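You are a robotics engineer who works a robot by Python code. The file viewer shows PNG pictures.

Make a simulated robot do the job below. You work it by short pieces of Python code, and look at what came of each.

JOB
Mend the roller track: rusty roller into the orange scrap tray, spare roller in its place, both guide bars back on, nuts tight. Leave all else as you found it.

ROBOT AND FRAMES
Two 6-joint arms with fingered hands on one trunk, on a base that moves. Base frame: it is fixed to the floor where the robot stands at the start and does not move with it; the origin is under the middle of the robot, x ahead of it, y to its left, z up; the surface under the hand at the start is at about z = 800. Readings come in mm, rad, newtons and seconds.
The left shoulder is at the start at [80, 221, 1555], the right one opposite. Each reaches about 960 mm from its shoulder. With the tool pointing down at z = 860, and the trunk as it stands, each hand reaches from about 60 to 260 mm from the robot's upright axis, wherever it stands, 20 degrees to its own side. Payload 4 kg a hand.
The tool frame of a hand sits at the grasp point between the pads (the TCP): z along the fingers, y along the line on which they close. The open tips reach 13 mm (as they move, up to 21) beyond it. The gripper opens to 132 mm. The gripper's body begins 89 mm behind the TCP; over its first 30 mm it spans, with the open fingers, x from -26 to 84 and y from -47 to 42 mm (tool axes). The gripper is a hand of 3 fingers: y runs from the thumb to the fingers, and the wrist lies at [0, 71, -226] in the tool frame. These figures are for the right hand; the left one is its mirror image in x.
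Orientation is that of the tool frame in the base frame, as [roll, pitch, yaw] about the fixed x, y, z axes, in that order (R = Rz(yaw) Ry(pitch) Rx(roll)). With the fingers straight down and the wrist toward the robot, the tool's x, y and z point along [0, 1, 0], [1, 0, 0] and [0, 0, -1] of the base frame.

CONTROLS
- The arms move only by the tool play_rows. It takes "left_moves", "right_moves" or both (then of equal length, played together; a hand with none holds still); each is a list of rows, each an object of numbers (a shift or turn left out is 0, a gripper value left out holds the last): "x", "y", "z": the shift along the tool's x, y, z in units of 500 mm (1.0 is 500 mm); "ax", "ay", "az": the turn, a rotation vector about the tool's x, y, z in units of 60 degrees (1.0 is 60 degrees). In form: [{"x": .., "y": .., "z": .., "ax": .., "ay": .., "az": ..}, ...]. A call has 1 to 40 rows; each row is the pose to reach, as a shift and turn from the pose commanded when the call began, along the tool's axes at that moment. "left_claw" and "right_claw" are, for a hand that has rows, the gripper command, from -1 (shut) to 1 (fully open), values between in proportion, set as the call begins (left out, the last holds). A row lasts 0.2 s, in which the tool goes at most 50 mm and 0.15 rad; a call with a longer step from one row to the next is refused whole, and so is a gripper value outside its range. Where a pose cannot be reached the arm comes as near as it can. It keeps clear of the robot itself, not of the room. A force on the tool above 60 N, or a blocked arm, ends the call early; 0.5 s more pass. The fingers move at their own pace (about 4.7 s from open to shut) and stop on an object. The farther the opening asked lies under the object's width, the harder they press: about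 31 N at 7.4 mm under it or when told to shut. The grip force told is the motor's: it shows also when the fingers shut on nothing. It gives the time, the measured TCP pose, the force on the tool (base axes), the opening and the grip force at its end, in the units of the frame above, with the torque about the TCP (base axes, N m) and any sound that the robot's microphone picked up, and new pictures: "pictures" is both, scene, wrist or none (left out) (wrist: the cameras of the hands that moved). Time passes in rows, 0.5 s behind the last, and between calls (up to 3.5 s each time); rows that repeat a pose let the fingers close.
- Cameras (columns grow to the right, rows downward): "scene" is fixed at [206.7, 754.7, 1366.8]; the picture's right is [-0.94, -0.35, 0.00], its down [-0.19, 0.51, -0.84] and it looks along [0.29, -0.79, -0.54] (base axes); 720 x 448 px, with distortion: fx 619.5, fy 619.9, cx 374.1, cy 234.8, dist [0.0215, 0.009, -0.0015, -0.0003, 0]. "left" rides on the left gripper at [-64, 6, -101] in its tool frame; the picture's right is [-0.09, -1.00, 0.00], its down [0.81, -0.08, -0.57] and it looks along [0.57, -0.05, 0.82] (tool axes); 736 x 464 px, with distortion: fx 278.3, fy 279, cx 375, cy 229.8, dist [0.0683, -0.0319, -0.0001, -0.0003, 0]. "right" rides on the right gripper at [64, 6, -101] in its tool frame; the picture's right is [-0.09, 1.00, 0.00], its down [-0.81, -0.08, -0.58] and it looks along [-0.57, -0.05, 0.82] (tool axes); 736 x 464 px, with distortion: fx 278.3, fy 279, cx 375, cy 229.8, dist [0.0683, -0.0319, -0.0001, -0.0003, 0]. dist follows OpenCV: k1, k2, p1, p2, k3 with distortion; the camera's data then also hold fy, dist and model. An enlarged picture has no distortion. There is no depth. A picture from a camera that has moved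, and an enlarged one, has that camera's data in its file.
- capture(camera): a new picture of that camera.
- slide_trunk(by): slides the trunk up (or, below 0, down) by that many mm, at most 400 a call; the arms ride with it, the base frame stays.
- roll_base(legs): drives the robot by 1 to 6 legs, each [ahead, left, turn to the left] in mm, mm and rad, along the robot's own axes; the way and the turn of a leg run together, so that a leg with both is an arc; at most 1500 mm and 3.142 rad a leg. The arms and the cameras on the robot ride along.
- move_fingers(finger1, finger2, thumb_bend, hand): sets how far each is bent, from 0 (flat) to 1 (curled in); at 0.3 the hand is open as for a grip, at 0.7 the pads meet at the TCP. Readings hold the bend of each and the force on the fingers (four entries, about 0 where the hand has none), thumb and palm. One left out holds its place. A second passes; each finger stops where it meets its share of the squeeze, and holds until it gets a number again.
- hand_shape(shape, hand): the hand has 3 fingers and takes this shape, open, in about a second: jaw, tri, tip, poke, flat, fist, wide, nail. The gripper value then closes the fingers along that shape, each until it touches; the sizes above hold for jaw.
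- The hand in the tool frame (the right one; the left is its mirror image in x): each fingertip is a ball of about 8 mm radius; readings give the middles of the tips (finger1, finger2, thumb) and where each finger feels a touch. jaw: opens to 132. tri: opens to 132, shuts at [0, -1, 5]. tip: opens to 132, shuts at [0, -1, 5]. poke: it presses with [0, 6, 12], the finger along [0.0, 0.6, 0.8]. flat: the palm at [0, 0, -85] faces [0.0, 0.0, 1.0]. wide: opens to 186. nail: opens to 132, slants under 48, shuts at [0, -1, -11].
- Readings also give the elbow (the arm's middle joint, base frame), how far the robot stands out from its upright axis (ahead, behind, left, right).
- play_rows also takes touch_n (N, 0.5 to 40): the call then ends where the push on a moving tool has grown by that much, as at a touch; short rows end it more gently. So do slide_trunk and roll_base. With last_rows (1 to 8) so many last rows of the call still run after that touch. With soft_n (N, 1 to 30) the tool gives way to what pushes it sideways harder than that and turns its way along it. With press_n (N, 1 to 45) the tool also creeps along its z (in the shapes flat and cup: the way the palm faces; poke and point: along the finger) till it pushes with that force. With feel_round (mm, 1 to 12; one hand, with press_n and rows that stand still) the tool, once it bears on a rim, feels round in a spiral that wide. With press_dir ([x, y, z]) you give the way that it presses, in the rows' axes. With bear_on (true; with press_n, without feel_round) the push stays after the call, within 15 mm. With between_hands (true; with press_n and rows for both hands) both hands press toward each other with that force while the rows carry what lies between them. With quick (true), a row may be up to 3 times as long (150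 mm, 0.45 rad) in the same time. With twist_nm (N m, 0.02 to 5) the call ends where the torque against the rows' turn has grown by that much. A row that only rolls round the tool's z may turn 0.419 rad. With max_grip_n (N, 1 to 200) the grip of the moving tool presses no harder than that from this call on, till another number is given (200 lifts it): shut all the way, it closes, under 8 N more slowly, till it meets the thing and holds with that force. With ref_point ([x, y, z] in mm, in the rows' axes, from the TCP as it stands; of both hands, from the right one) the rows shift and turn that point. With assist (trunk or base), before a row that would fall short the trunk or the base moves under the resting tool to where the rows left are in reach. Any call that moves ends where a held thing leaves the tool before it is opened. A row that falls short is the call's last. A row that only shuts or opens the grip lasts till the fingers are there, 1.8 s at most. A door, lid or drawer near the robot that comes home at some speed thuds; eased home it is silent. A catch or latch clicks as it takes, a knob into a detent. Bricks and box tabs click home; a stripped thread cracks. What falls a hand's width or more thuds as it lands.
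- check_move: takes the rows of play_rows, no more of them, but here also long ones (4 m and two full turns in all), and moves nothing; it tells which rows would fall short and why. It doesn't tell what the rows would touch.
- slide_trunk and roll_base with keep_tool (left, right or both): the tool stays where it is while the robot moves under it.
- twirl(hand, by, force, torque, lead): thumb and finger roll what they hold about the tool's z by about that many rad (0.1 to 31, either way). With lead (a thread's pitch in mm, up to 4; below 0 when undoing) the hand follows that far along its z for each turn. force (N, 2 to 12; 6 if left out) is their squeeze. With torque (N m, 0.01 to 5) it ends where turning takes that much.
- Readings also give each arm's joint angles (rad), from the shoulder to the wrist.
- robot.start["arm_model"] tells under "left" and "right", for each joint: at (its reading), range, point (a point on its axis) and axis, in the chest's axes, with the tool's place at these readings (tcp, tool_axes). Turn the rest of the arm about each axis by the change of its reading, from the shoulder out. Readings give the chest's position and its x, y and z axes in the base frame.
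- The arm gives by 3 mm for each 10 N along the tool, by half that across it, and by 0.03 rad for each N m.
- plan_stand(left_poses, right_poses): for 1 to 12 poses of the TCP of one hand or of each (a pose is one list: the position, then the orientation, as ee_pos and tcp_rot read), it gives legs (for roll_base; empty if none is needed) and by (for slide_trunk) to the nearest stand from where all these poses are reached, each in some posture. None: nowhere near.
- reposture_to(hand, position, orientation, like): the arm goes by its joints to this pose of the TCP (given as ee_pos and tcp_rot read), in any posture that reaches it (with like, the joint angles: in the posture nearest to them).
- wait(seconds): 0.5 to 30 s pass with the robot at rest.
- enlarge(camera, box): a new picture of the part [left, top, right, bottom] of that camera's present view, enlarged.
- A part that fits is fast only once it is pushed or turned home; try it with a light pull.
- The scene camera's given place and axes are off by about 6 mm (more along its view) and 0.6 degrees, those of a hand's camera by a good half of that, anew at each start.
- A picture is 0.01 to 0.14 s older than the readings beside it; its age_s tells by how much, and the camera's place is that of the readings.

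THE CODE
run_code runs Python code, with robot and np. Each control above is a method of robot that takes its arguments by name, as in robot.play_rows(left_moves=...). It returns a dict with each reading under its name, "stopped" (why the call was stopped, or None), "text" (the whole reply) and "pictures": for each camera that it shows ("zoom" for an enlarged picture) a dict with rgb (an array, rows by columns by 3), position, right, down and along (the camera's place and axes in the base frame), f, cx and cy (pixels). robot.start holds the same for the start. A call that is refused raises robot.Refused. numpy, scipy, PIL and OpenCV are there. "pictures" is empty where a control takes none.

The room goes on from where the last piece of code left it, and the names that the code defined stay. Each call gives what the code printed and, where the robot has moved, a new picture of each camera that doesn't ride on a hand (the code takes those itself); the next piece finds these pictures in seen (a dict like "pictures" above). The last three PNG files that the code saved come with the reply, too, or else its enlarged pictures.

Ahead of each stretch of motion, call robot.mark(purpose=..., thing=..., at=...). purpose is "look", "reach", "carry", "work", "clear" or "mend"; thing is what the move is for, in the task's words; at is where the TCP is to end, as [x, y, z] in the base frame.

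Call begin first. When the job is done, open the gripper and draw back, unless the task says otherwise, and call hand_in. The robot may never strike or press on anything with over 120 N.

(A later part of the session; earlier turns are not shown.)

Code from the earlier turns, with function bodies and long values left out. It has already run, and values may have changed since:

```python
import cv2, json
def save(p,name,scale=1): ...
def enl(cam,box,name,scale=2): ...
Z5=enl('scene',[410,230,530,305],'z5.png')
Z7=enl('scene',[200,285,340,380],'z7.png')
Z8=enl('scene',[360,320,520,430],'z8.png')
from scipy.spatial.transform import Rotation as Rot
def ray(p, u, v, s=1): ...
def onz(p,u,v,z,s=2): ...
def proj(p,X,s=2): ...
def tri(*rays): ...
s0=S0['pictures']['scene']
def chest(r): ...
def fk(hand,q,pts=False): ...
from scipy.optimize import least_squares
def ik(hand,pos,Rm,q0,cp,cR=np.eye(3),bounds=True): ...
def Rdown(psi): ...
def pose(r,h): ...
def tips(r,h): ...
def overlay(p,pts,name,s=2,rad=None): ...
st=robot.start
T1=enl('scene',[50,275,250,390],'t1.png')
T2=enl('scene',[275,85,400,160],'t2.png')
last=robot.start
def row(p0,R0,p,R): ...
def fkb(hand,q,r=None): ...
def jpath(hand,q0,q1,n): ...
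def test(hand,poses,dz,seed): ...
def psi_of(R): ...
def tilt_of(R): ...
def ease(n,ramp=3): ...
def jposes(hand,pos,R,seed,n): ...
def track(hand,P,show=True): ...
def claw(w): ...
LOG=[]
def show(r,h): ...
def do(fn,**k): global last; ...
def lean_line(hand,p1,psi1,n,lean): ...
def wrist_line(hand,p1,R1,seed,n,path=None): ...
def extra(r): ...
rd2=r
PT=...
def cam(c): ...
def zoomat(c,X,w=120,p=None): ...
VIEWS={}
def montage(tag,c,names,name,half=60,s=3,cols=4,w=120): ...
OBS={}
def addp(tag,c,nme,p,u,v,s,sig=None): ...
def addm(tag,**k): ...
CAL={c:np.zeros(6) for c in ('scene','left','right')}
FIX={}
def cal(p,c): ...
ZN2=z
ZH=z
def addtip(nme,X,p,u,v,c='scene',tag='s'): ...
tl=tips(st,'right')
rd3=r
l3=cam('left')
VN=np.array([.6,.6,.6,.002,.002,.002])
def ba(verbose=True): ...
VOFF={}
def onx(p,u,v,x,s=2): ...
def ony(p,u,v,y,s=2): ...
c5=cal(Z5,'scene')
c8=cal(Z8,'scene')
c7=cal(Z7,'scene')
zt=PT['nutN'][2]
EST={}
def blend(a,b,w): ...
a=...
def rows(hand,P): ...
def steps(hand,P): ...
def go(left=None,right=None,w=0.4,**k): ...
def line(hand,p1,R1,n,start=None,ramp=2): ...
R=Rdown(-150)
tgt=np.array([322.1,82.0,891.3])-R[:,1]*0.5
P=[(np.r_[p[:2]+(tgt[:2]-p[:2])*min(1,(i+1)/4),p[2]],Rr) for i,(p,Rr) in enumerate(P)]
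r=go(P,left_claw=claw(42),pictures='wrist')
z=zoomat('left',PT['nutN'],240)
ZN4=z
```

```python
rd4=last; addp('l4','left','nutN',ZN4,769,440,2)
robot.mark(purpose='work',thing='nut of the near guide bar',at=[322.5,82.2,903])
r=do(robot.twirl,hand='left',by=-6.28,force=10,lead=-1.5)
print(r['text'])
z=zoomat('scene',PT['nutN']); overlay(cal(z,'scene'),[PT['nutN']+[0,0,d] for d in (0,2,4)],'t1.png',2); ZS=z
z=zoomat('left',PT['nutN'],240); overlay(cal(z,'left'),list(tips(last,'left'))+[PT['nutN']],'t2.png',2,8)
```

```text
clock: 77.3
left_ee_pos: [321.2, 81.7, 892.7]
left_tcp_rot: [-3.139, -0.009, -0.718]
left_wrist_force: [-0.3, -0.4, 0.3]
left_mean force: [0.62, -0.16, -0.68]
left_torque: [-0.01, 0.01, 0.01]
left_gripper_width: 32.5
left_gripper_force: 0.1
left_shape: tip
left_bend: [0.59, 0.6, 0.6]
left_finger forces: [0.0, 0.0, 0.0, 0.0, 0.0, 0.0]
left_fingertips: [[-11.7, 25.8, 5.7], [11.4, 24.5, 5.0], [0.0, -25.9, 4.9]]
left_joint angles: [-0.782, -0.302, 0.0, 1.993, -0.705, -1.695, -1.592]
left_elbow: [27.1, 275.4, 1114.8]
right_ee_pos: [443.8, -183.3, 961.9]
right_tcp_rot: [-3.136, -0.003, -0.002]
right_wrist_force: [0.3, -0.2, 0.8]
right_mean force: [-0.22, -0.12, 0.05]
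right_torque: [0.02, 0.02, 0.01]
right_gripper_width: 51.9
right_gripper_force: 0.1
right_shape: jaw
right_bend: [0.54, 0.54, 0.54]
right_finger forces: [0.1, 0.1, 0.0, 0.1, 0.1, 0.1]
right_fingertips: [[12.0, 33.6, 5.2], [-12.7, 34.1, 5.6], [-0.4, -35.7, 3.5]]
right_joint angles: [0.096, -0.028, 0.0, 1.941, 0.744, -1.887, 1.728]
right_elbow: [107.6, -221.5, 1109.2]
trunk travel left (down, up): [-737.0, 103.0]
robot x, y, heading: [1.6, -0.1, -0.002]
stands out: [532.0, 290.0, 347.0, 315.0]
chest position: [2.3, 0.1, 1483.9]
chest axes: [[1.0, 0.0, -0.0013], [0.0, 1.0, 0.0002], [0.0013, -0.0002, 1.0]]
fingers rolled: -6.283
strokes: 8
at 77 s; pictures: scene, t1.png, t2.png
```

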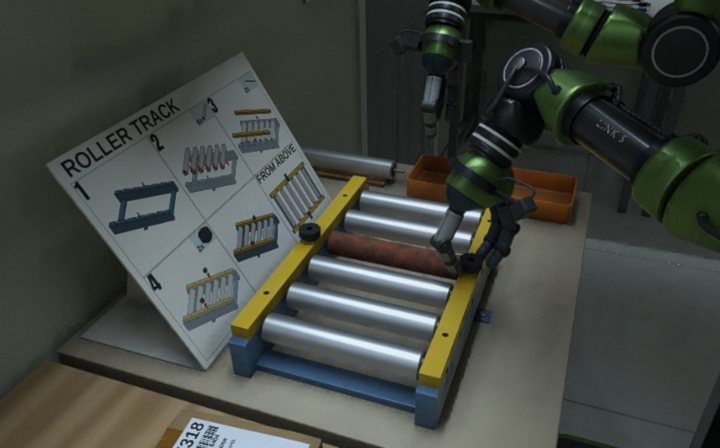

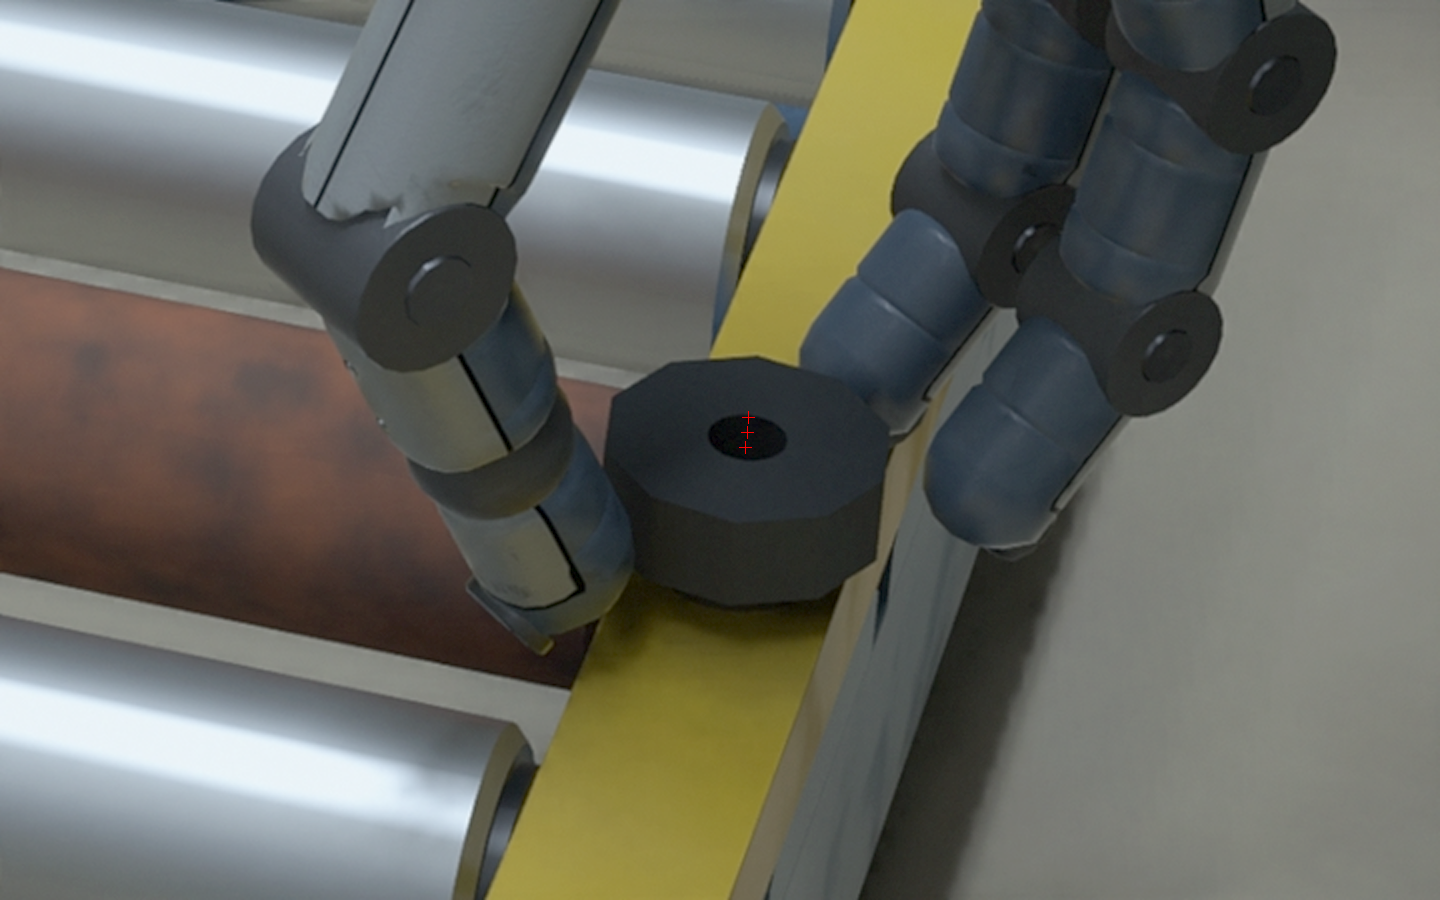

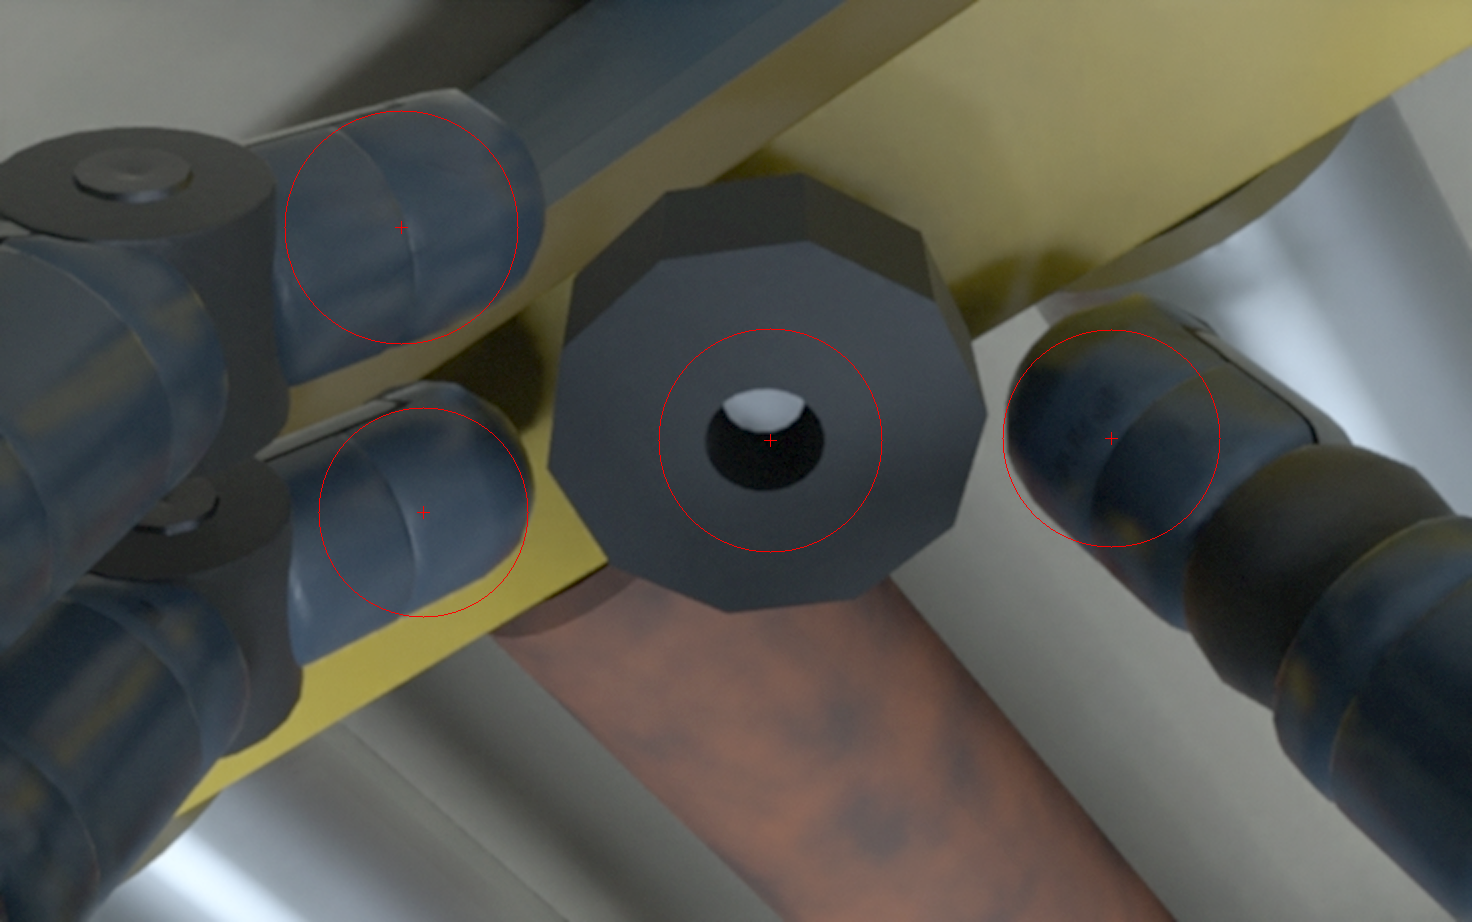

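```python
from scipy import ndimage as ndi
def nut_height(X,name=None):
    z=cal(zoomat('scene',X,120,s0),'scene'); g=cv2.GaussianBlur(np.asarray(z['rgb']).astype(np.float32).mean(2),(0,0),1.0)
    u,v=proj(z,X,1)[0]; u0,v0=int(u)-32,int(v)-24; c=g[v0:v0+49,u0:u0+65]
    lo=np.percentile(c,8); hi=np.percentile(c,60); m=c<(lo+hi)/2
    lab,n=ndi.label(m); best=min(range(1,n+1),key=lambda i: abs((lab==i).sum()-650)/30+np.hypot(*(np.array(ndi.center_of_mass(lab==i))-[24,32])))
    cy,cx=ndi.center_of_mass(lab==best); P=ony(z,u0+cx,v0+cy,X[1],1)
    if name: overlay(z,[P],name,2)
    return P,int((lab==best).sum())
def rollrows(deg,n,shift=None,still=1):
    # deg>0: counter-clockwise seen from above; the last, short row also takes a small shift (base axes)
    out=[{'az':0.0}]*still+[{'az':float(-deg*t/60)} for t in ease(n,2)]
    p,R=EST['left']; sh=np.zeros(3) if shift is None else np.array(shift,float)
    if shift is not None:
        d=R.T@sh/500; out[-1]=dict(out[-1],x=float(d[0]),y=float(d[1]),z=float(d[2]))
    return out,(p+sh,R@Rot.from_rotvec([0,0,-np.radians(deg)]).as_matrix())
def roll_to(psi,n,shift=None,still=1,**k):
    deg=(psi-psi_of(EST['left'][1])+180)%360-180
    rr,e=rollrows(deg,n,shift,still)
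    c=robot.check_move(left_moves=rr); assert 'every row is in reach' in c['text'],c['text']
    r=do(robot.play_rows,left_moves=rr,**k)
    EST['left']=pose(r,'left') if r['stopped'] else e
    return r
def brief(r,h='left'):
    p,R=pose(r,h); return '%.0fs %s psi %.1f F %s T %s w %.1f g %.1f %s'%(r['clock'],p,psi_of(R),np.array(r[h+'_wrist_force']),np.array(r[h+'_torque']),r[h+'_gripper_width'],r[h+'_gripper_force'],r['stopped'] or '')
nz,a=nut_height(PT['nutN']+[0,0,1.2]); print(nz,a)
EST['left']=blend((np.array([322.6,82.0,892.8]),Rdown(psi_of(pose(last,'left')[1]))),pose(last,'left'),0.4)
for i in range(2):
    r=roll_to(-202,6,shift=[0,0,0.3*i],left_claw=claw(41)); print('back',brief(r))
    r=roll_to(-109,7,left_claw=-1,max_grip_n=10); print('turn',brief(r),np.array(r['left_fingertips']).tolist(),r['left_finger forces']); extra(r)
    nz,a=nut_height(np.r_[PT['nutN'][:2],nz[2]+0.3],'t1.png'); print(nz,a)
    if r['stopped']: break
```

```text
[322.11  81.98 892.15] 703
back 80s [321.3  81.7 893.1] psi 158.0 F [0.2 0.6 0.2] T [0.   0.02 0.  ] w 38.0 g 0.0 
turn 83s [319.6  81.4 892. ] psi -108.9 F [ 0.2 -2.4  0.6] T [-0.03 -0.03 -0.01] w 24.3 g 10.7  [[-11.8, 17.0, 5.4], [11.8, 18.9, 5.2], [0.3, -21.6, 3.8]] [5.1, 5.1, 0.1, 0.1, 7.9, 0.0]
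   >> left_touch: [[-8.7, 12.0, 5.1], [9.1, 13.4, 5.0], [0.6, -15.4, 3.5]]
   >> left joints allow a turn about the tool's z of: [1.571, 0.0]
[319.86  81.98 891.69] 1177
back 86s [321.2  82.9 892.9] psi 157.9 F [-0.2 -0.5 -0.6] T [0.04 0.03 0.01] w 41.5 g 0.0 
turn 89s [320.2  82.1 891.2] psi -108.9 F [ 1.2 -2.  -0.5] T [ 0.01  0.   -0.01] w 22.6 g 10.2  [[-11.6, 18.1, 5.0], [12.7, 17.9, 6.1], [0.4, -22.1, 4.0]] [3.0, 5.4, 0.0, 0.1, 7.9, 0.0]
   >> left_touch: [[-7.3, 13.6, 4.2], [8.6, 13.7, 5.5], [-0.8, -15.3, 4.1]]
   >> left joints allow a turn about the tool's z of: [1.571, 0.0]
[319.93  81.98 891.86] 1090
at 89 s; pictures: scene, t1.png
```

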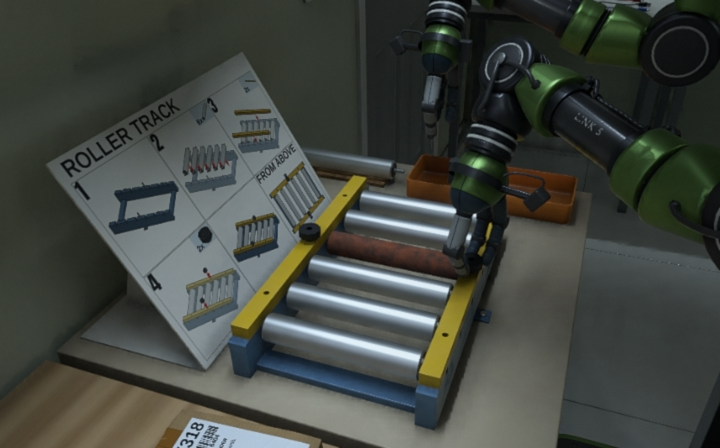

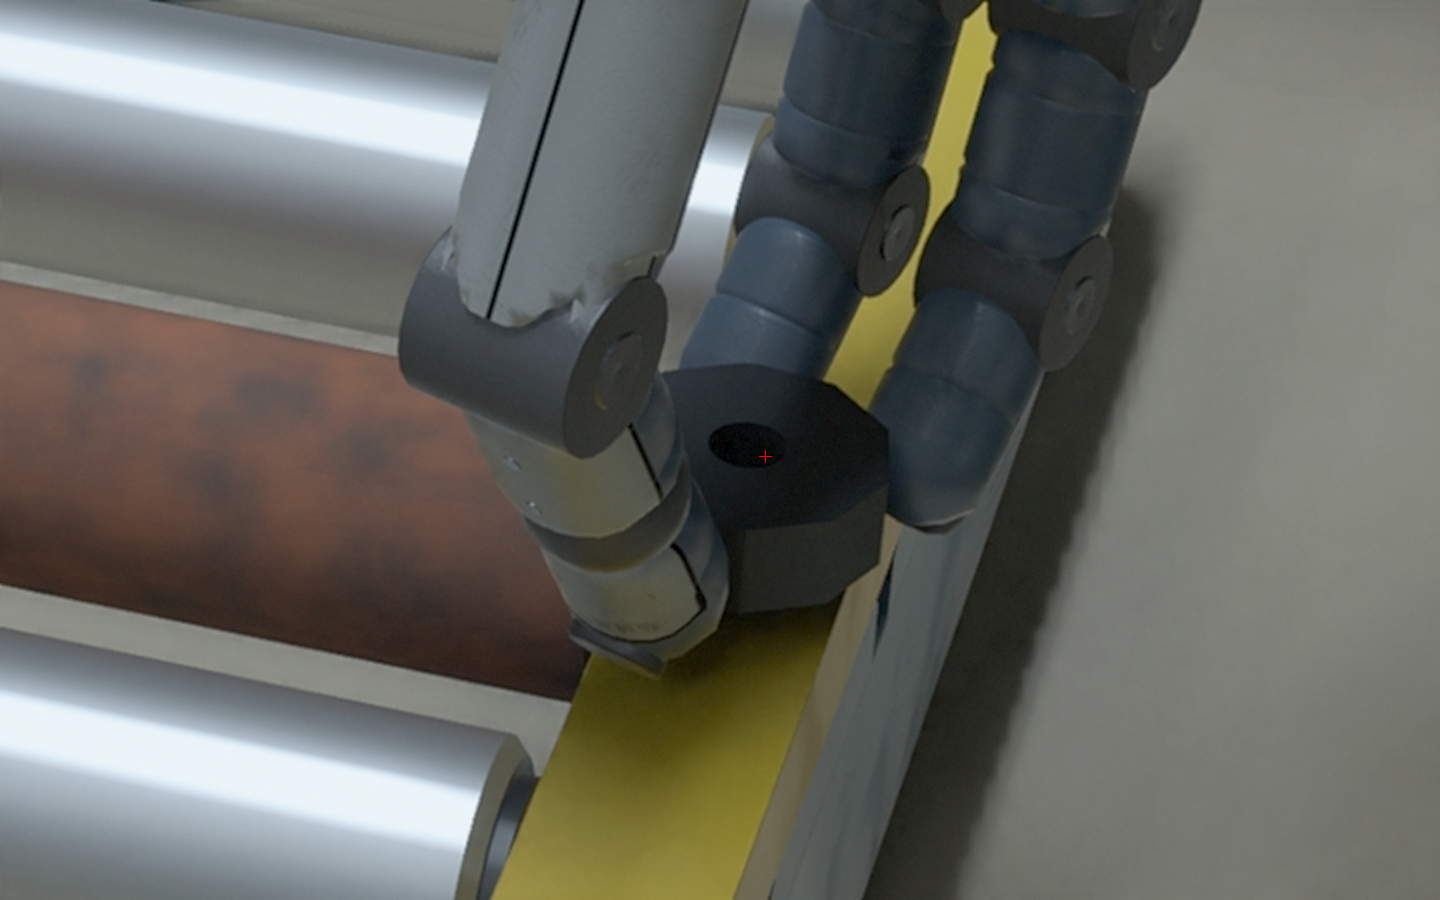

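```python
def nut_height(X,name=None):
    z=cal(zoomat('scene',X,120,s0),'scene'); g=np.log(cv2.GaussianBlur(np.asarray(z['rgb']).astype(np.float32).mean(2),(0,0),0.8)+4)
    u,v=proj(z,X,1)[0]; a=np.linspace(0,2*np.pi,48,endpoint=False); C=np.stack([np.cos(a),np.sin(a),0*a],1)
    ri=proj(z,X+3.6*C,1); ro=proj(z,X+4.9*C,1)
    du,dv=np.meshgrid(np.arange(-12,12.1,0.25),np.arange(-14,14.1,0.25))
    S=lambda r: ndi.map_coordinates(g,[r[:,1,None,None]+dv,r[:,0,None,None]+du],order=1)
    sc=np.clip(S(ro)-S(ri),-0.8,0.8).mean(0); i=np.unravel_index(sc.argmax(),sc.shape)
    P=ony(z,u+du[i],v+dv[i],X[1],1)
    if name: overlay(z,[P],name,2)
    return P,round(float(sc.max()),2)
nz,a=nut_height(np.r_[PT['nutN'][:2],893]); print(nz,a)
def undo(xy,ztop,zend,a0,a1,nmax,nb=6,nt=7):
    rise=1.25*(a1-a0)/360; hist=[]
    for i in range(nmax):
        pm=np.mean([pose(x,'left')[0] for x in LOG[-2:]],0)
        sh=0.35*(np.r_[xy,ztop+0.2]-pm)+[0,0,rise]
        r=roll_to(a0,nb,shift=sh,left_claw=claw(41))
        nz,a=nut_height(np.r_[xy,ztop],'t2.png'); hist.append(nz[2])
        if r['stopped'] or abs(nz[2]-ztop)>0.8 or abs(nz[0]-xy[0])>0.7 or (len(hist)>2 and hist[-1]-hist[-3]<0.6*rise):
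            print('STOP',nz,a,brief(r)); return nz[2]
        r=roll_to(a1,nt,left_claw=-1,max_grip_n=8); print(nz,a,'|',brief(r))
        ztop=nz[2]+rise
        if r['stopped'] or ztop>=zend or 'sound' in r['text']: extra(r); break
    return ztop
zt=undo(PT['nutN'][:2],nz[2],897,-202,-110,14); print(zt)
print(nut_height(np.r_[PT['nutN'][:2],zt],'t1.png'))
```

```text
[322.47  81.98 892.72] 0.66
[322.23  81.98 892.97] 0.8 | 95s [320.7  81.4 892.6] psi -109.9 F [-0.2  1.3  0.6] T [ 0.02  0.04 -0.04] w 25.3 g 5.5 
[322.04  81.98 893.11] 0.8 | 101s [321.8  83.  892.6] psi -110.2 F [ 0.3  0.7 -0.3] T [-0.01  0.03 -0.05] w 23.6 g 5.7 
[322.11  81.98 893.51] 0.8 | 107s [320.3  83.3 894.5] psi -109.8 F [-2.7 -0.3  1.1] T [-0.03  0.02  0.  ] w 25.0 g 7.9 
[322.11  81.98 893.9 ] 0.8 | 113s [320.7  82.5 895.4] psi -109.9 F [-3.6 -0.5  1.8] T [-0.02  0.01 -0.04] w 24.2 g 8.0 
[322.32  81.98 894.11] 0.8 | 119s [321.9  81.8 894.3] psi -109.9 F [-5.2 -0.2 -0.6] T [ 0.01  0.   -0.02] w 24.5 g 8.0 
[322.27  81.98 894.47] 0.8 | 126s [321.7  82.3 895.9] psi -109.8 F [-4.5  0.6 -0.6] T [-0.03 -0.02 -0.05] w 22.9 g 7.8 
[322.04  81.98 894.61] 0.8 | 131s [322.1  83.1 895.5] psi -110.2 F [-3.4  2.1 -0.1] T [-0.01 -0.01 -0.02] w 25.6 g 7.9 
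[321.99  81.98 894.83] 0.8 | 137s [321.5  83.2 896.1] psi -110.0 F [-1.7  0.7 -0.3] T [ 0.01  0.03 -0.03] w 23.4 g 7.7 
[322.16  81.98 895.21] 0.8 | 143s [322.2  83.4 895.6] psi -110.0 F [-0.9  3.2  1.3] T [ 0.05 -0.03 -0.05] w 25.2 g 8.3 
[322.12  81.98 895.74] 0.8 | 149s [321.8  83.1 897.2] psi -109.7 F [0.4 2.8 0. ] T [-0.02  0.03  0.  ] w 24.7 g 7.7 
[322.16  81.98 896.05] 0.8 | 155s [322.4  83.  895.8] psi -110.0 F [-0.2  3.3 -0.6] T [0.03 0.01 0.01] w 25.7 g 8.0 
[322.1   81.98 896.32] 0.8 | 161s [322.5  81.5 898.4] psi -109.8 F [-1.4  1.6 -0.1] T [ 0.01 -0.01  0.03] w 24.2 g 8.2 
[321.8   81.98 896.31] 0.8 | 167s [321.1  81.9 896.1] psi -110.0 F [ 1.7  2.4 -0.5] T [ 0.06  0.02 -0.01] w 24.7 g 8.4 
STOP [321.63  81.98 896.15] 0.8 170s [321.7  82.2 897. ] psi 157.8 F [-0.6 -0.3  0.5] T [0.   0.01 0.05] w 40.6 g 0.0 
896.1542327256309
(array([321.73,  81.98, 896.38]), 0.8)
at 170 s; pictures: scene, t2.png, t1.png
```

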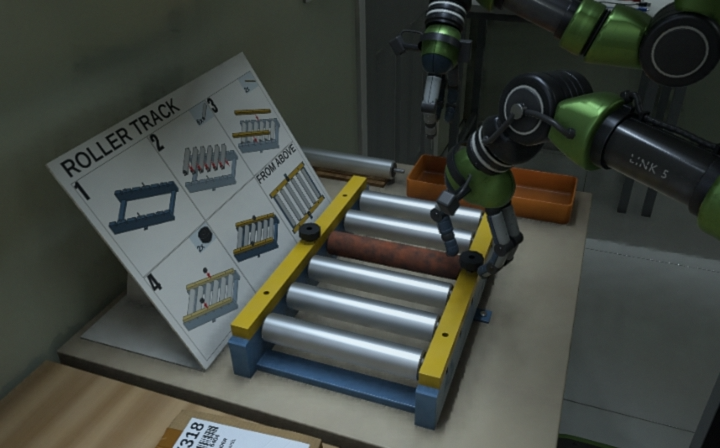

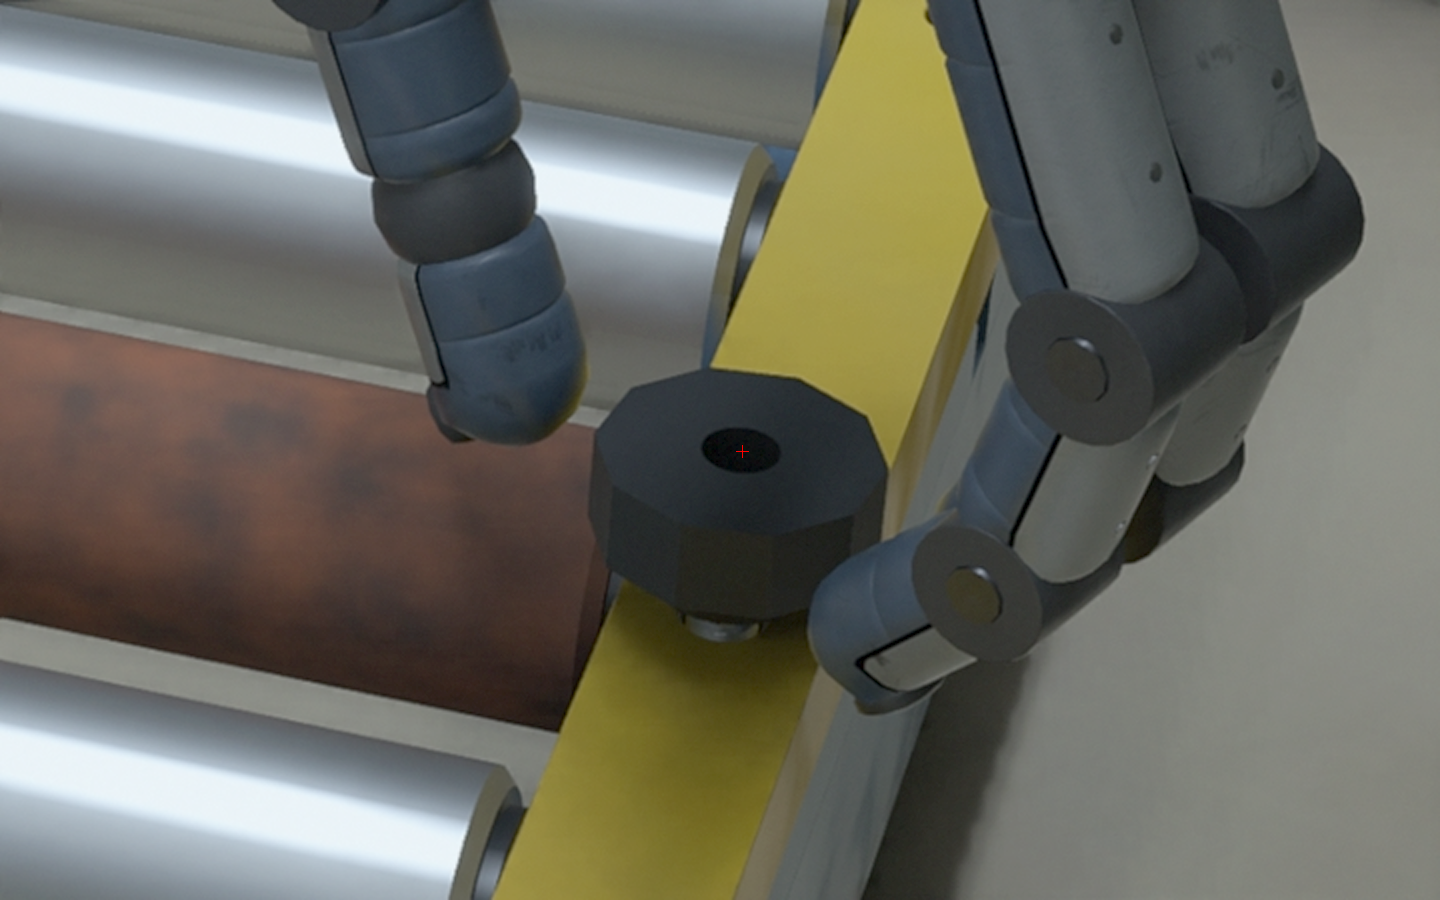

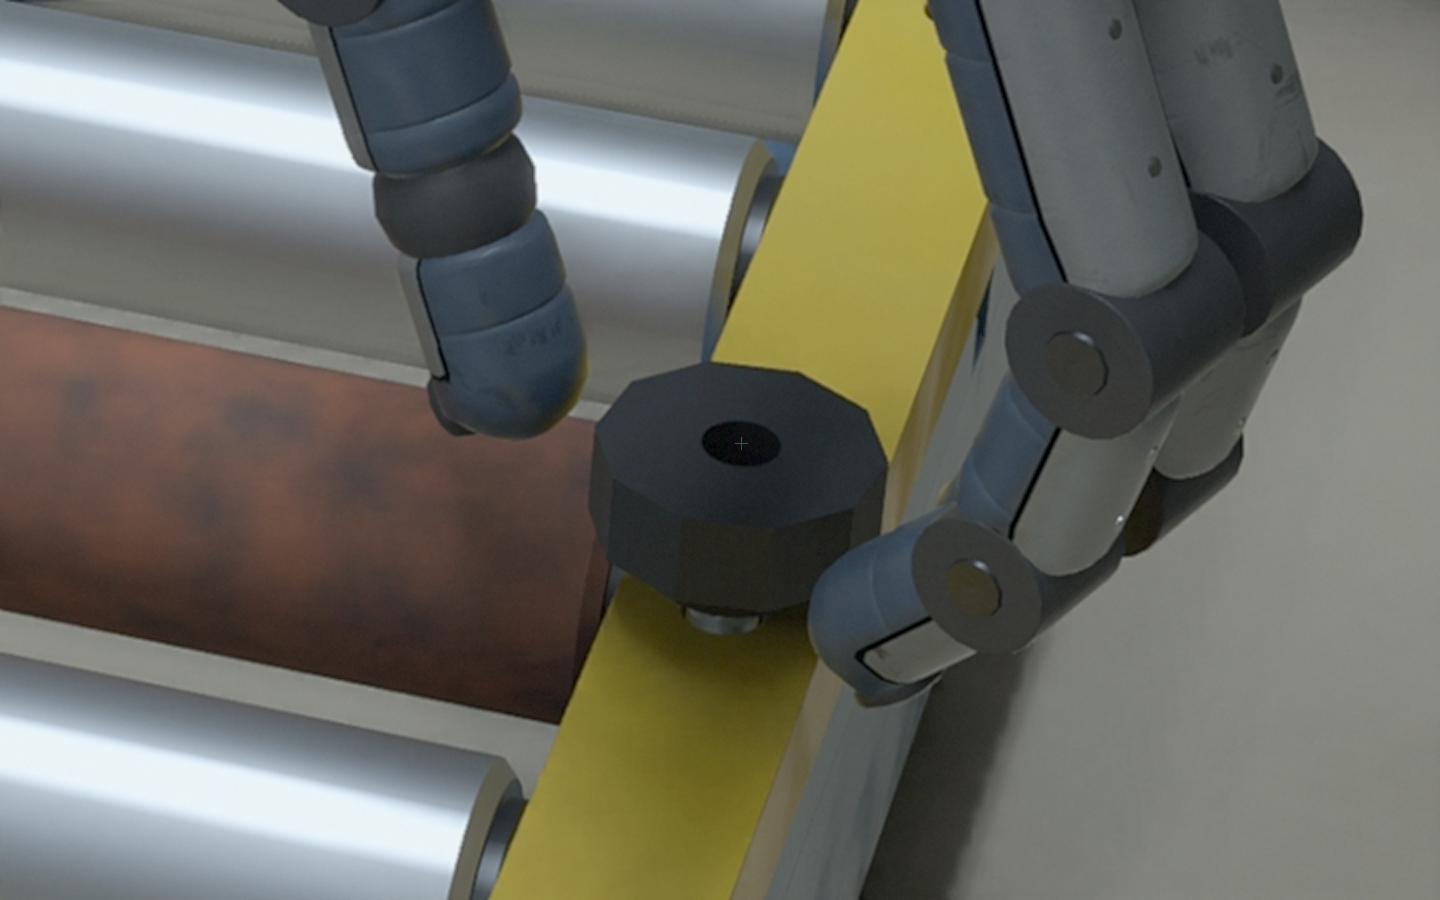

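```python
pm=np.mean([pose(x,'left')[0] for x in LOG[-5::2]],0); print(pm,EST['left'][0])
print([np.round(pose(x,'left')[1][:2,2]*1000) for x in LOG[-8:]])
Rm=Rot.from_matrix([pose(x,'left')[1] for x in LOG[-9::2]]).mean().as_matrix()
EST['left']=(np.r_[pm[:2],897.1],Rm)
robot.mark(purpose='carry',thing='nut of the near guide bar',at=[390,313,819])
p,R=EST['left']
r=go([(p,R)]+line('left',p+[0,0,14],R,3),left_claw=-1,max_grip_n=8,touch_n=7)
print(nut_height(np.r_[PT['nutN'][:2],910.3],'t1.png'))
z=zoomat('left',pose(r,'left')[0],240); overlay(cal(z,'left'),[pose(r,'left')[0]],'t2.png',2); ZG1=z; rdG1=r
cs=cal(s0,'scene')
print('table left edge',onz(cs,116,702,801),onz(cs,640,880,801),'cross member',onz(cs,515,742,801),onz(cs,828,818,801),'front',onz(cs,1183,386,801),onz(cs,1115,890,801),'tab',onz(cs,978,645,801),onz(cs,983,622,804))
```

```text
[322.1   81.63 897.2 ] [323.35  80.26 897.36]
[array([15., -4.]), array([ 6., -5.]), array([14.,  2.]), array([ 7., -4.]), array([16., -2.]), array([ 5., -4.]), array([17., -5.]), array([11., -4.])]
left t 171.7 pos [322.4  81.4 910.2] psi 157.93 ztool [11. -7.] F [0.7, -0.3, -0.7] T [0.01, 0.01, -0.02] w 23.3 g 8.1 stop None
    tips [[-11.8, 20.8, 4.2], [11.7, 19.7, 5.0], [-0.7, -18.7, 4.3]] ff [4.4, 4.6, 0.0, 0.0, 7.6, 0.1] q [-0.57 -0.48  0.    2.16 -0.14 -0.99 -2.92] chest [0.7, 0.5, 1484.1]
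   >> left_touch: [[-7.9, 16.1, 5.2], [8.4, 14.5, 5.7], [0.1, -11.9, 5.3]]
   >> left joints allow a turn about the tool's z of: [0.0, -1.571]
(array([320.3 ,  81.98, 909.6 ]), 0.79)
table left edge [804.63 330.83 801.  ] [426.27 346.33 801.  ] cross member [542.92 276.98 801.  ] [341.05 269.81 801.  ] front [ 182.17 -324.74  801.  ] [179.19 265.13 801.  ] tab [288.62  91.32 801.  ] [289.65  69.89 804.  ]
at 172 s; pictures: scene, t1.png, t2.png
```

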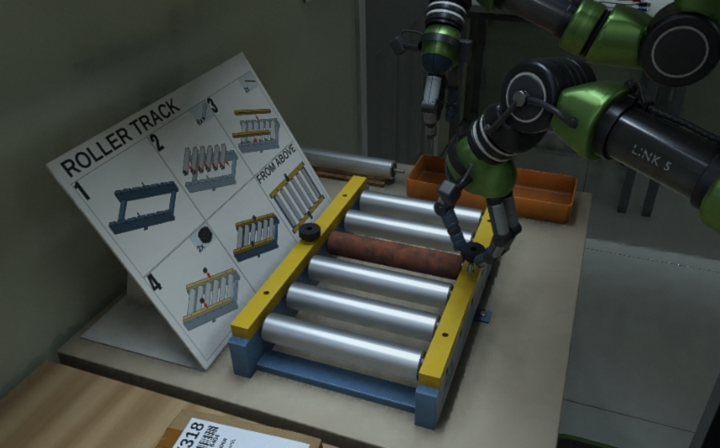

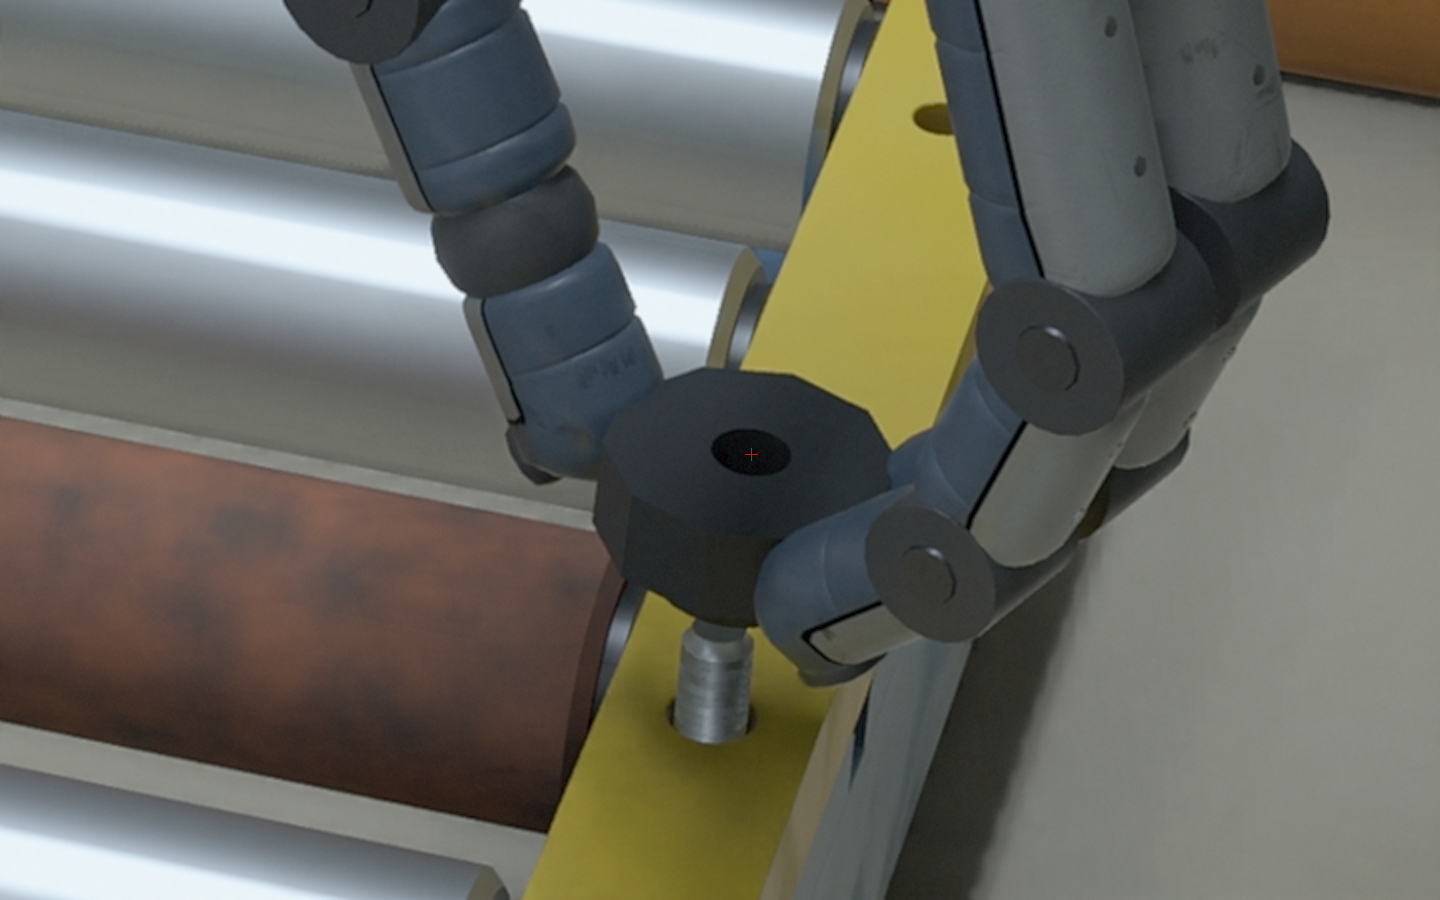

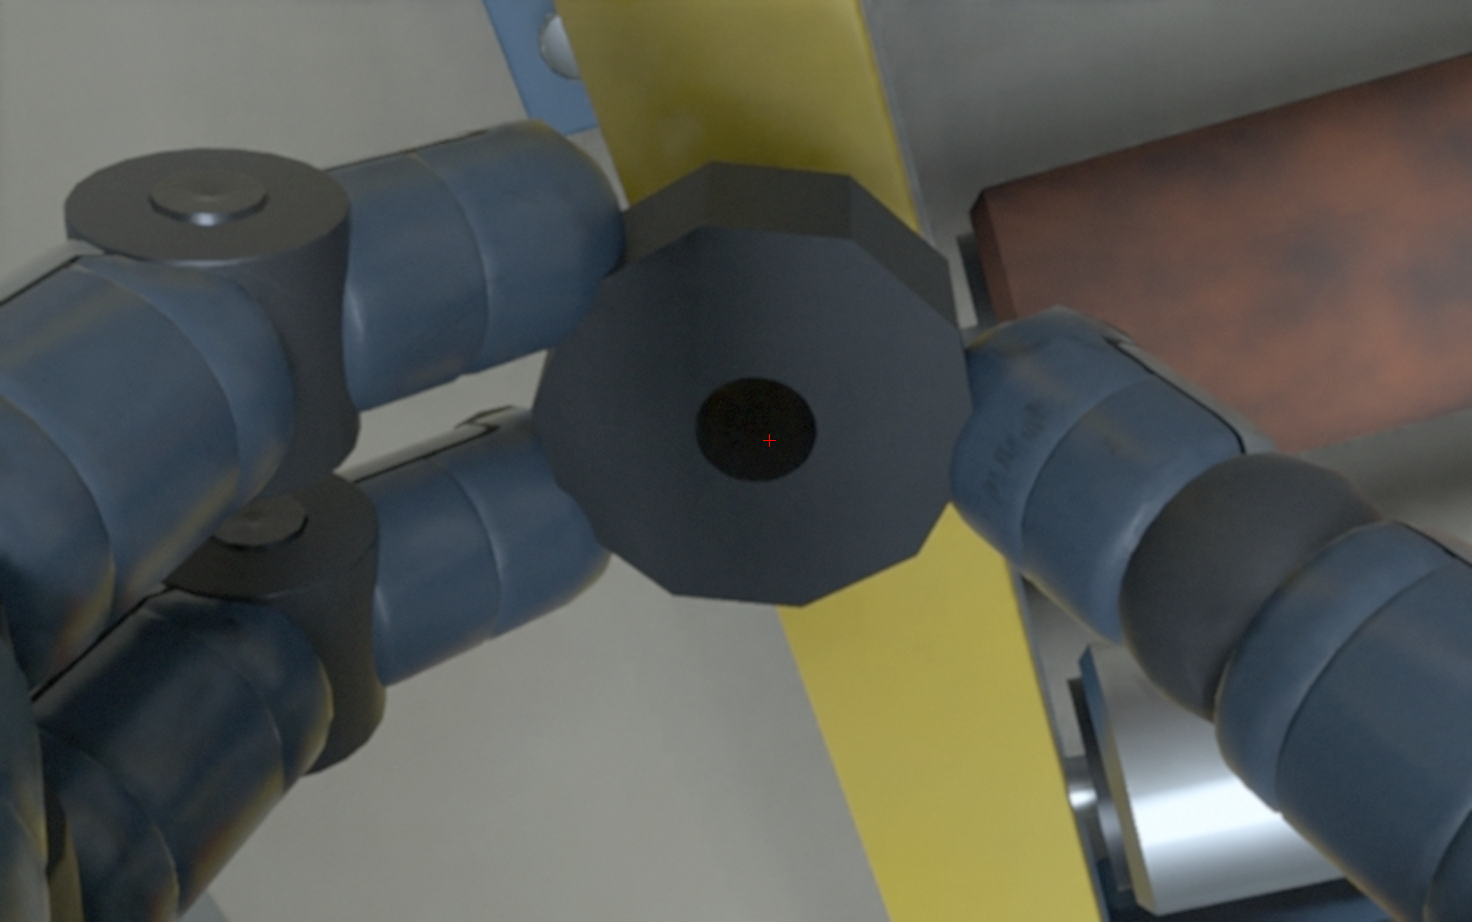

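```python
def path(hand,W,v=32,w=0.125,rad=25,ramp=3,start=None,nmin=2):
    # W: list of (pos,R); corners are rounded, rows evenly timed with soft start and end
    K=[start or EST[hand]]+[(np.array(p,float),R) for p,R in W]
    D=[K[0]]
    rads=rad if hasattr(rad,'__len__') else [rad]*len(K)
    for i in range(1,len(K)):
        a,b=K[i-1],K[i]
        if i==len(K)-1:
            s=D[-1]; D+=[blend(s,b,t) for t in np.linspace(0,1,21)[1:]]; break
        c=K[i+1]; rr=rads[i-1]
        ta=min(0.5 if i>1 else 0.95,rr/max(1e-6,np.linalg.norm(b[0]-a[0]))); tc=min(0.5 if i<len(K)-2 else 0.95,rr/max(1e-6,np.linalg.norm(c[0]-b[0])))
        A=blend(b,a,ta); C=blend(b,c,tc); s=D[-1]
        D+=[blend(s,A,t) for t in np.linspace(0,1,21)[1:]]
        D+=[blend(blend(A,b,t),blend(b,C,t),t) for t in np.linspace(0,1,21)[1:]]
    c=np.r_[0,np.cumsum([max(np.linalg.norm(a[0]-b[0])/v,Rot.from_matrix(a[1].T@b[1]).magnitude()/w)+1e-9 for a,b in zip(D,D[1:])])]
    n=max(nmin,int(np.ceil(c[-1])))
    while np.diff(np.r_[0,ease(n,ramp)]).max()*c[-1]>1: n+=1
    out=[]
    for t in ease(n,ramp):
        x=np.interp(t*c[-1],c,np.arange(len(c))); i=min(int(x),len(D)-2); out.append(blend(D[i],D[i+1],x-i))
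    out[-1]=K[-1]; return out
Rp=Rdown(-120)
P=path('left',[([275,305,912],Rp),([272,312,828],Rp)],rad=35); print(len(P),steps('left',P)); track('left',P)
r=go(P,pictures='wrist'); save(r['pictures']['left'],'l1.png',2); l5=r['pictures']['left']
```

```text
17 (np.float64(28.742614730634223), 0.11695422380537876)
left min [-0.55 -0.62  0.    1.97 -0.62 -1.19 -2.91  0.  ] max [ 0.19 -0.47  0.    2.24 -0.15 -1.   -2.05  0.  ] maxstep 0.09695130700527743
left t 175.6 pos [272.8 310.6 826.3] psi -120.14 ztool [-0. -1.] F [-0.3, -0.4, -0.4] T [0.02, 0.02, 0.0] w 22.7 g 7.7 stop None
    tips [[-11.8, 20.8, 4.2], [11.7, 19.7, 5.0], [-0.7, -18.7, 4.3]] ff [4.0, 4.7, 0.0, 0.0, 7.4, 0.1] q [ 0.18 -0.57  0.    1.97 -0.62 -1.   -2.04] chest [0.4, 0.5, 1484.1]
   >> left_touch: [[-8.3, 16.4, 5.7], [7.7, 14.6, 5.2], [0.3, -13.6, 3.9]]
   >> left joints allow a turn about the tool's z of: [0.0, -1.571]
at 176 s; pictures: scene, l1.png
```

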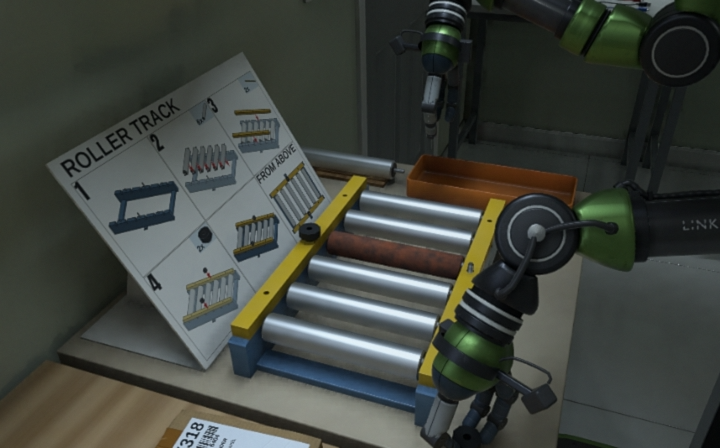

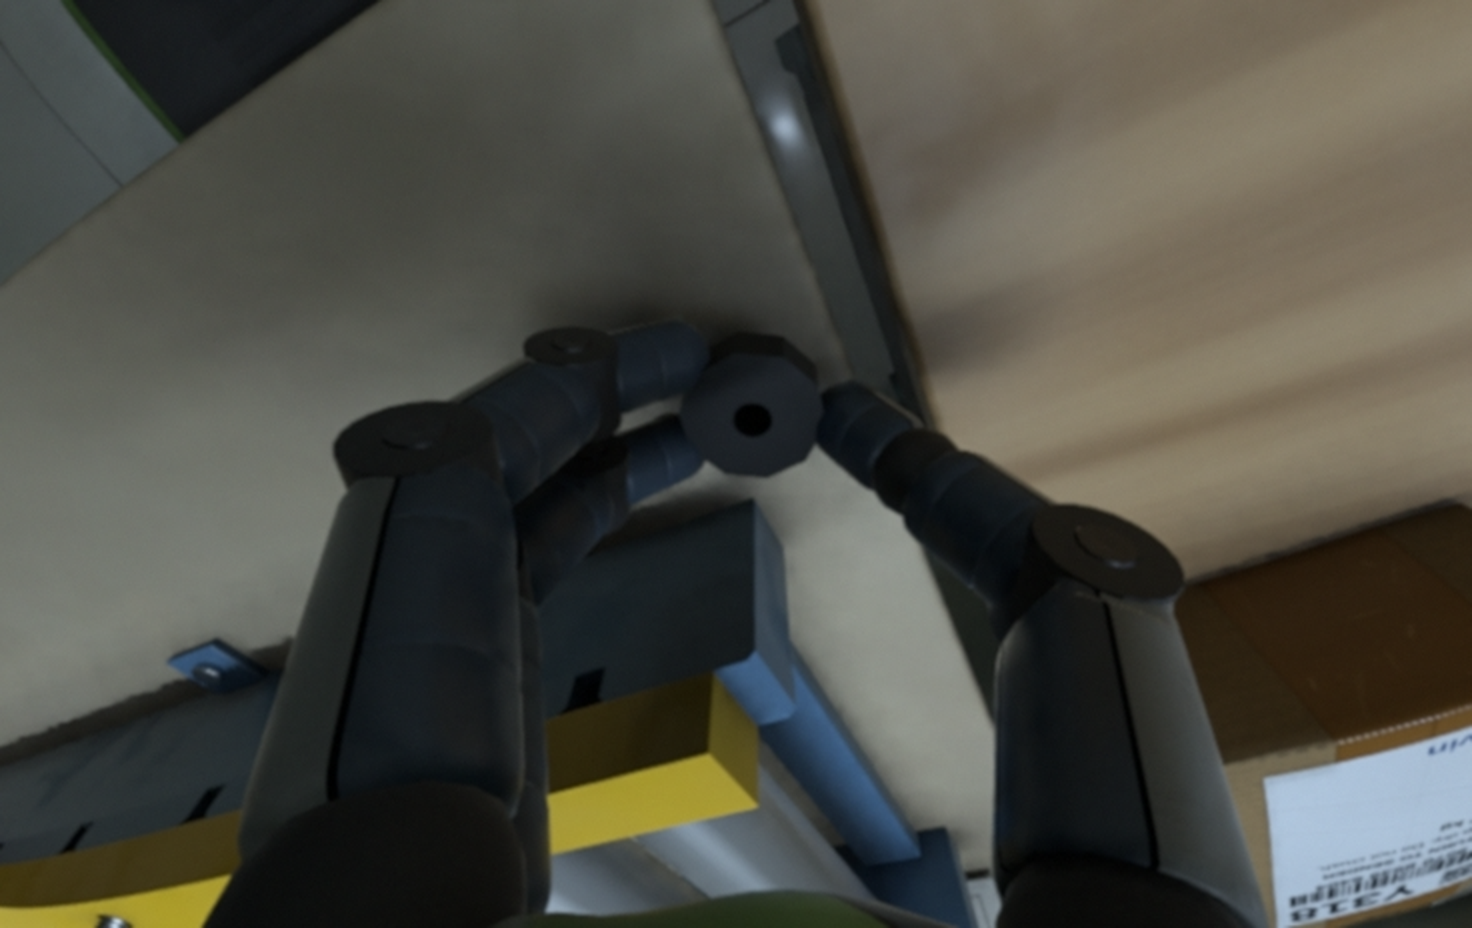

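```python
c=cal(l5,'left')
print('left edge',onz(c,712,2,801),onz(c,845,370,801),onz(c,990,715,801)); print('front edge',onz(c,380,0,801),onz(c,0,288,801)); print('rail foot',onz(c,752,499,801),onx(c,752,499,310))
print('slot',onx(c,576,676,310),onx(c,604,670,310),onx(c,600,701,310),onx(c,563,711,310),onx(c,712,672,310),onx(c,711,754,310))
# hand outline from the earlier scene enlargement (opening 42.5)
p4,R4=pose(rd4,'left'); zz=cal(ZS,'scene')
def ontool(p,u,v,x,PP):
    o,d=ray(p,u,v,2); o=PP[1].T@(o-PP[0]); d=PP[1].T@d; return o+d*(x-o[0])/d[0]
print('thumb knuckle',ontool(zz,295,196,-13,(p4,R4)),ontool(zz,202,196,-12,(p4,R4)),'thumb joint2',ontool(zz,393,375,0,(p4,R4)),ontool(zz,310,392,0,(p4,R4)),'nail',ontool(zz,436,603,0,(p4,R4)),ontool(zz,381,535,0,(p4,R4)))
print('finger knuckle',ontool(zz,1297,157,-24,(p4,R4)),ontool(zz,1373,140,-23,(p4,R4)),'joint2',ontool(zz,1184,420,-23,(p4,R4)),ontool(zz,1253,402,-22,(p4,R4)),'nail',ontool(zz,1022,600,-12,(p4,R4)),ontool(zz,1073,567,-12,(p4,R4)))
```

```text
left edge [205.   332.61 801.  ] [281.88 330.82 801.  ] [452.91 332.4  801.  ]
front edge [180.69 279.92 801.  ] [181.06 161.28 801.  ]
rail foot [310.22 291.77 801.  ] [310.   291.87 801.29]
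slot [310.   243.37 845.73] [310.   251.79 846.55] [310.   252.89 854.89] [310.   242.53 854.61] [310.   282.14 855.89] [310.   283.13 873.62]
thumb knuckle [-13.   -54.49 -47.1 ] [-12.   -64.16 -47.63] thumb joint2 [  0.   -38.84 -13.59] [  0.   -48.   -12.53] nail [  0.   -32.35  17.86] [  0.   -39.11   7.69]
finger knuckle [-24.    50.3  -46.35] [-23.    58.95 -46.79] joint2 [-23.    42.06 -13.15] [-22.    50.07 -13.77] nail [-12.    30.83  17.26] [-12.   36.3  13.5]
at 176 s; pictures: none, as the robot has not moved
```

```python
robot.mark(purpose='carry',thing='nut of the near guide bar',at=[271,304,819])
P=[(np.array([271.5,308,825.5]),Rp),(np.array([271,304,822.5]),Rp)]+[(np.array([271,304,z]),Rp) for z in (821,819.8,818.8,817.8,816.8)]
r=go(P,touch_n=2.5)
z=zoomat('left',pose(r,'left')[0],240); overlay(cal(z,'left'),[pose(r,'left')[0]],'t2.png',1)
```

```text
left t 177.4 pos [270.1 304.6 818.1] psi -120.25 ztool [1. 1.] F [-0.8, -0.3, 0.2] T [0.01, 0.0, 0.0] w 22.7 g 7.6 stop None
    tips [[-11.8, 20.8, 4.2], [11.7, 19.7, 5.0], [-0.7, -18.7, 4.3]] ff [4.0, 4.7, 0.1, 0.0, 7.3, 0.0] q [ 0.14 -0.57  0.    1.94 -0.65 -0.99 -1.98] chest [0.4, 0.6, 1484.1]
   >> left_touch: [[-8.0, 16.3, 4.4], [8.1, 15.0, 5.5], [0.6, -12.7, 4.7]]
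   >> left joints allow a turn about the tool's z of: [0.175, -1.571]
at 177 s; pictures: scene, t2.png
```

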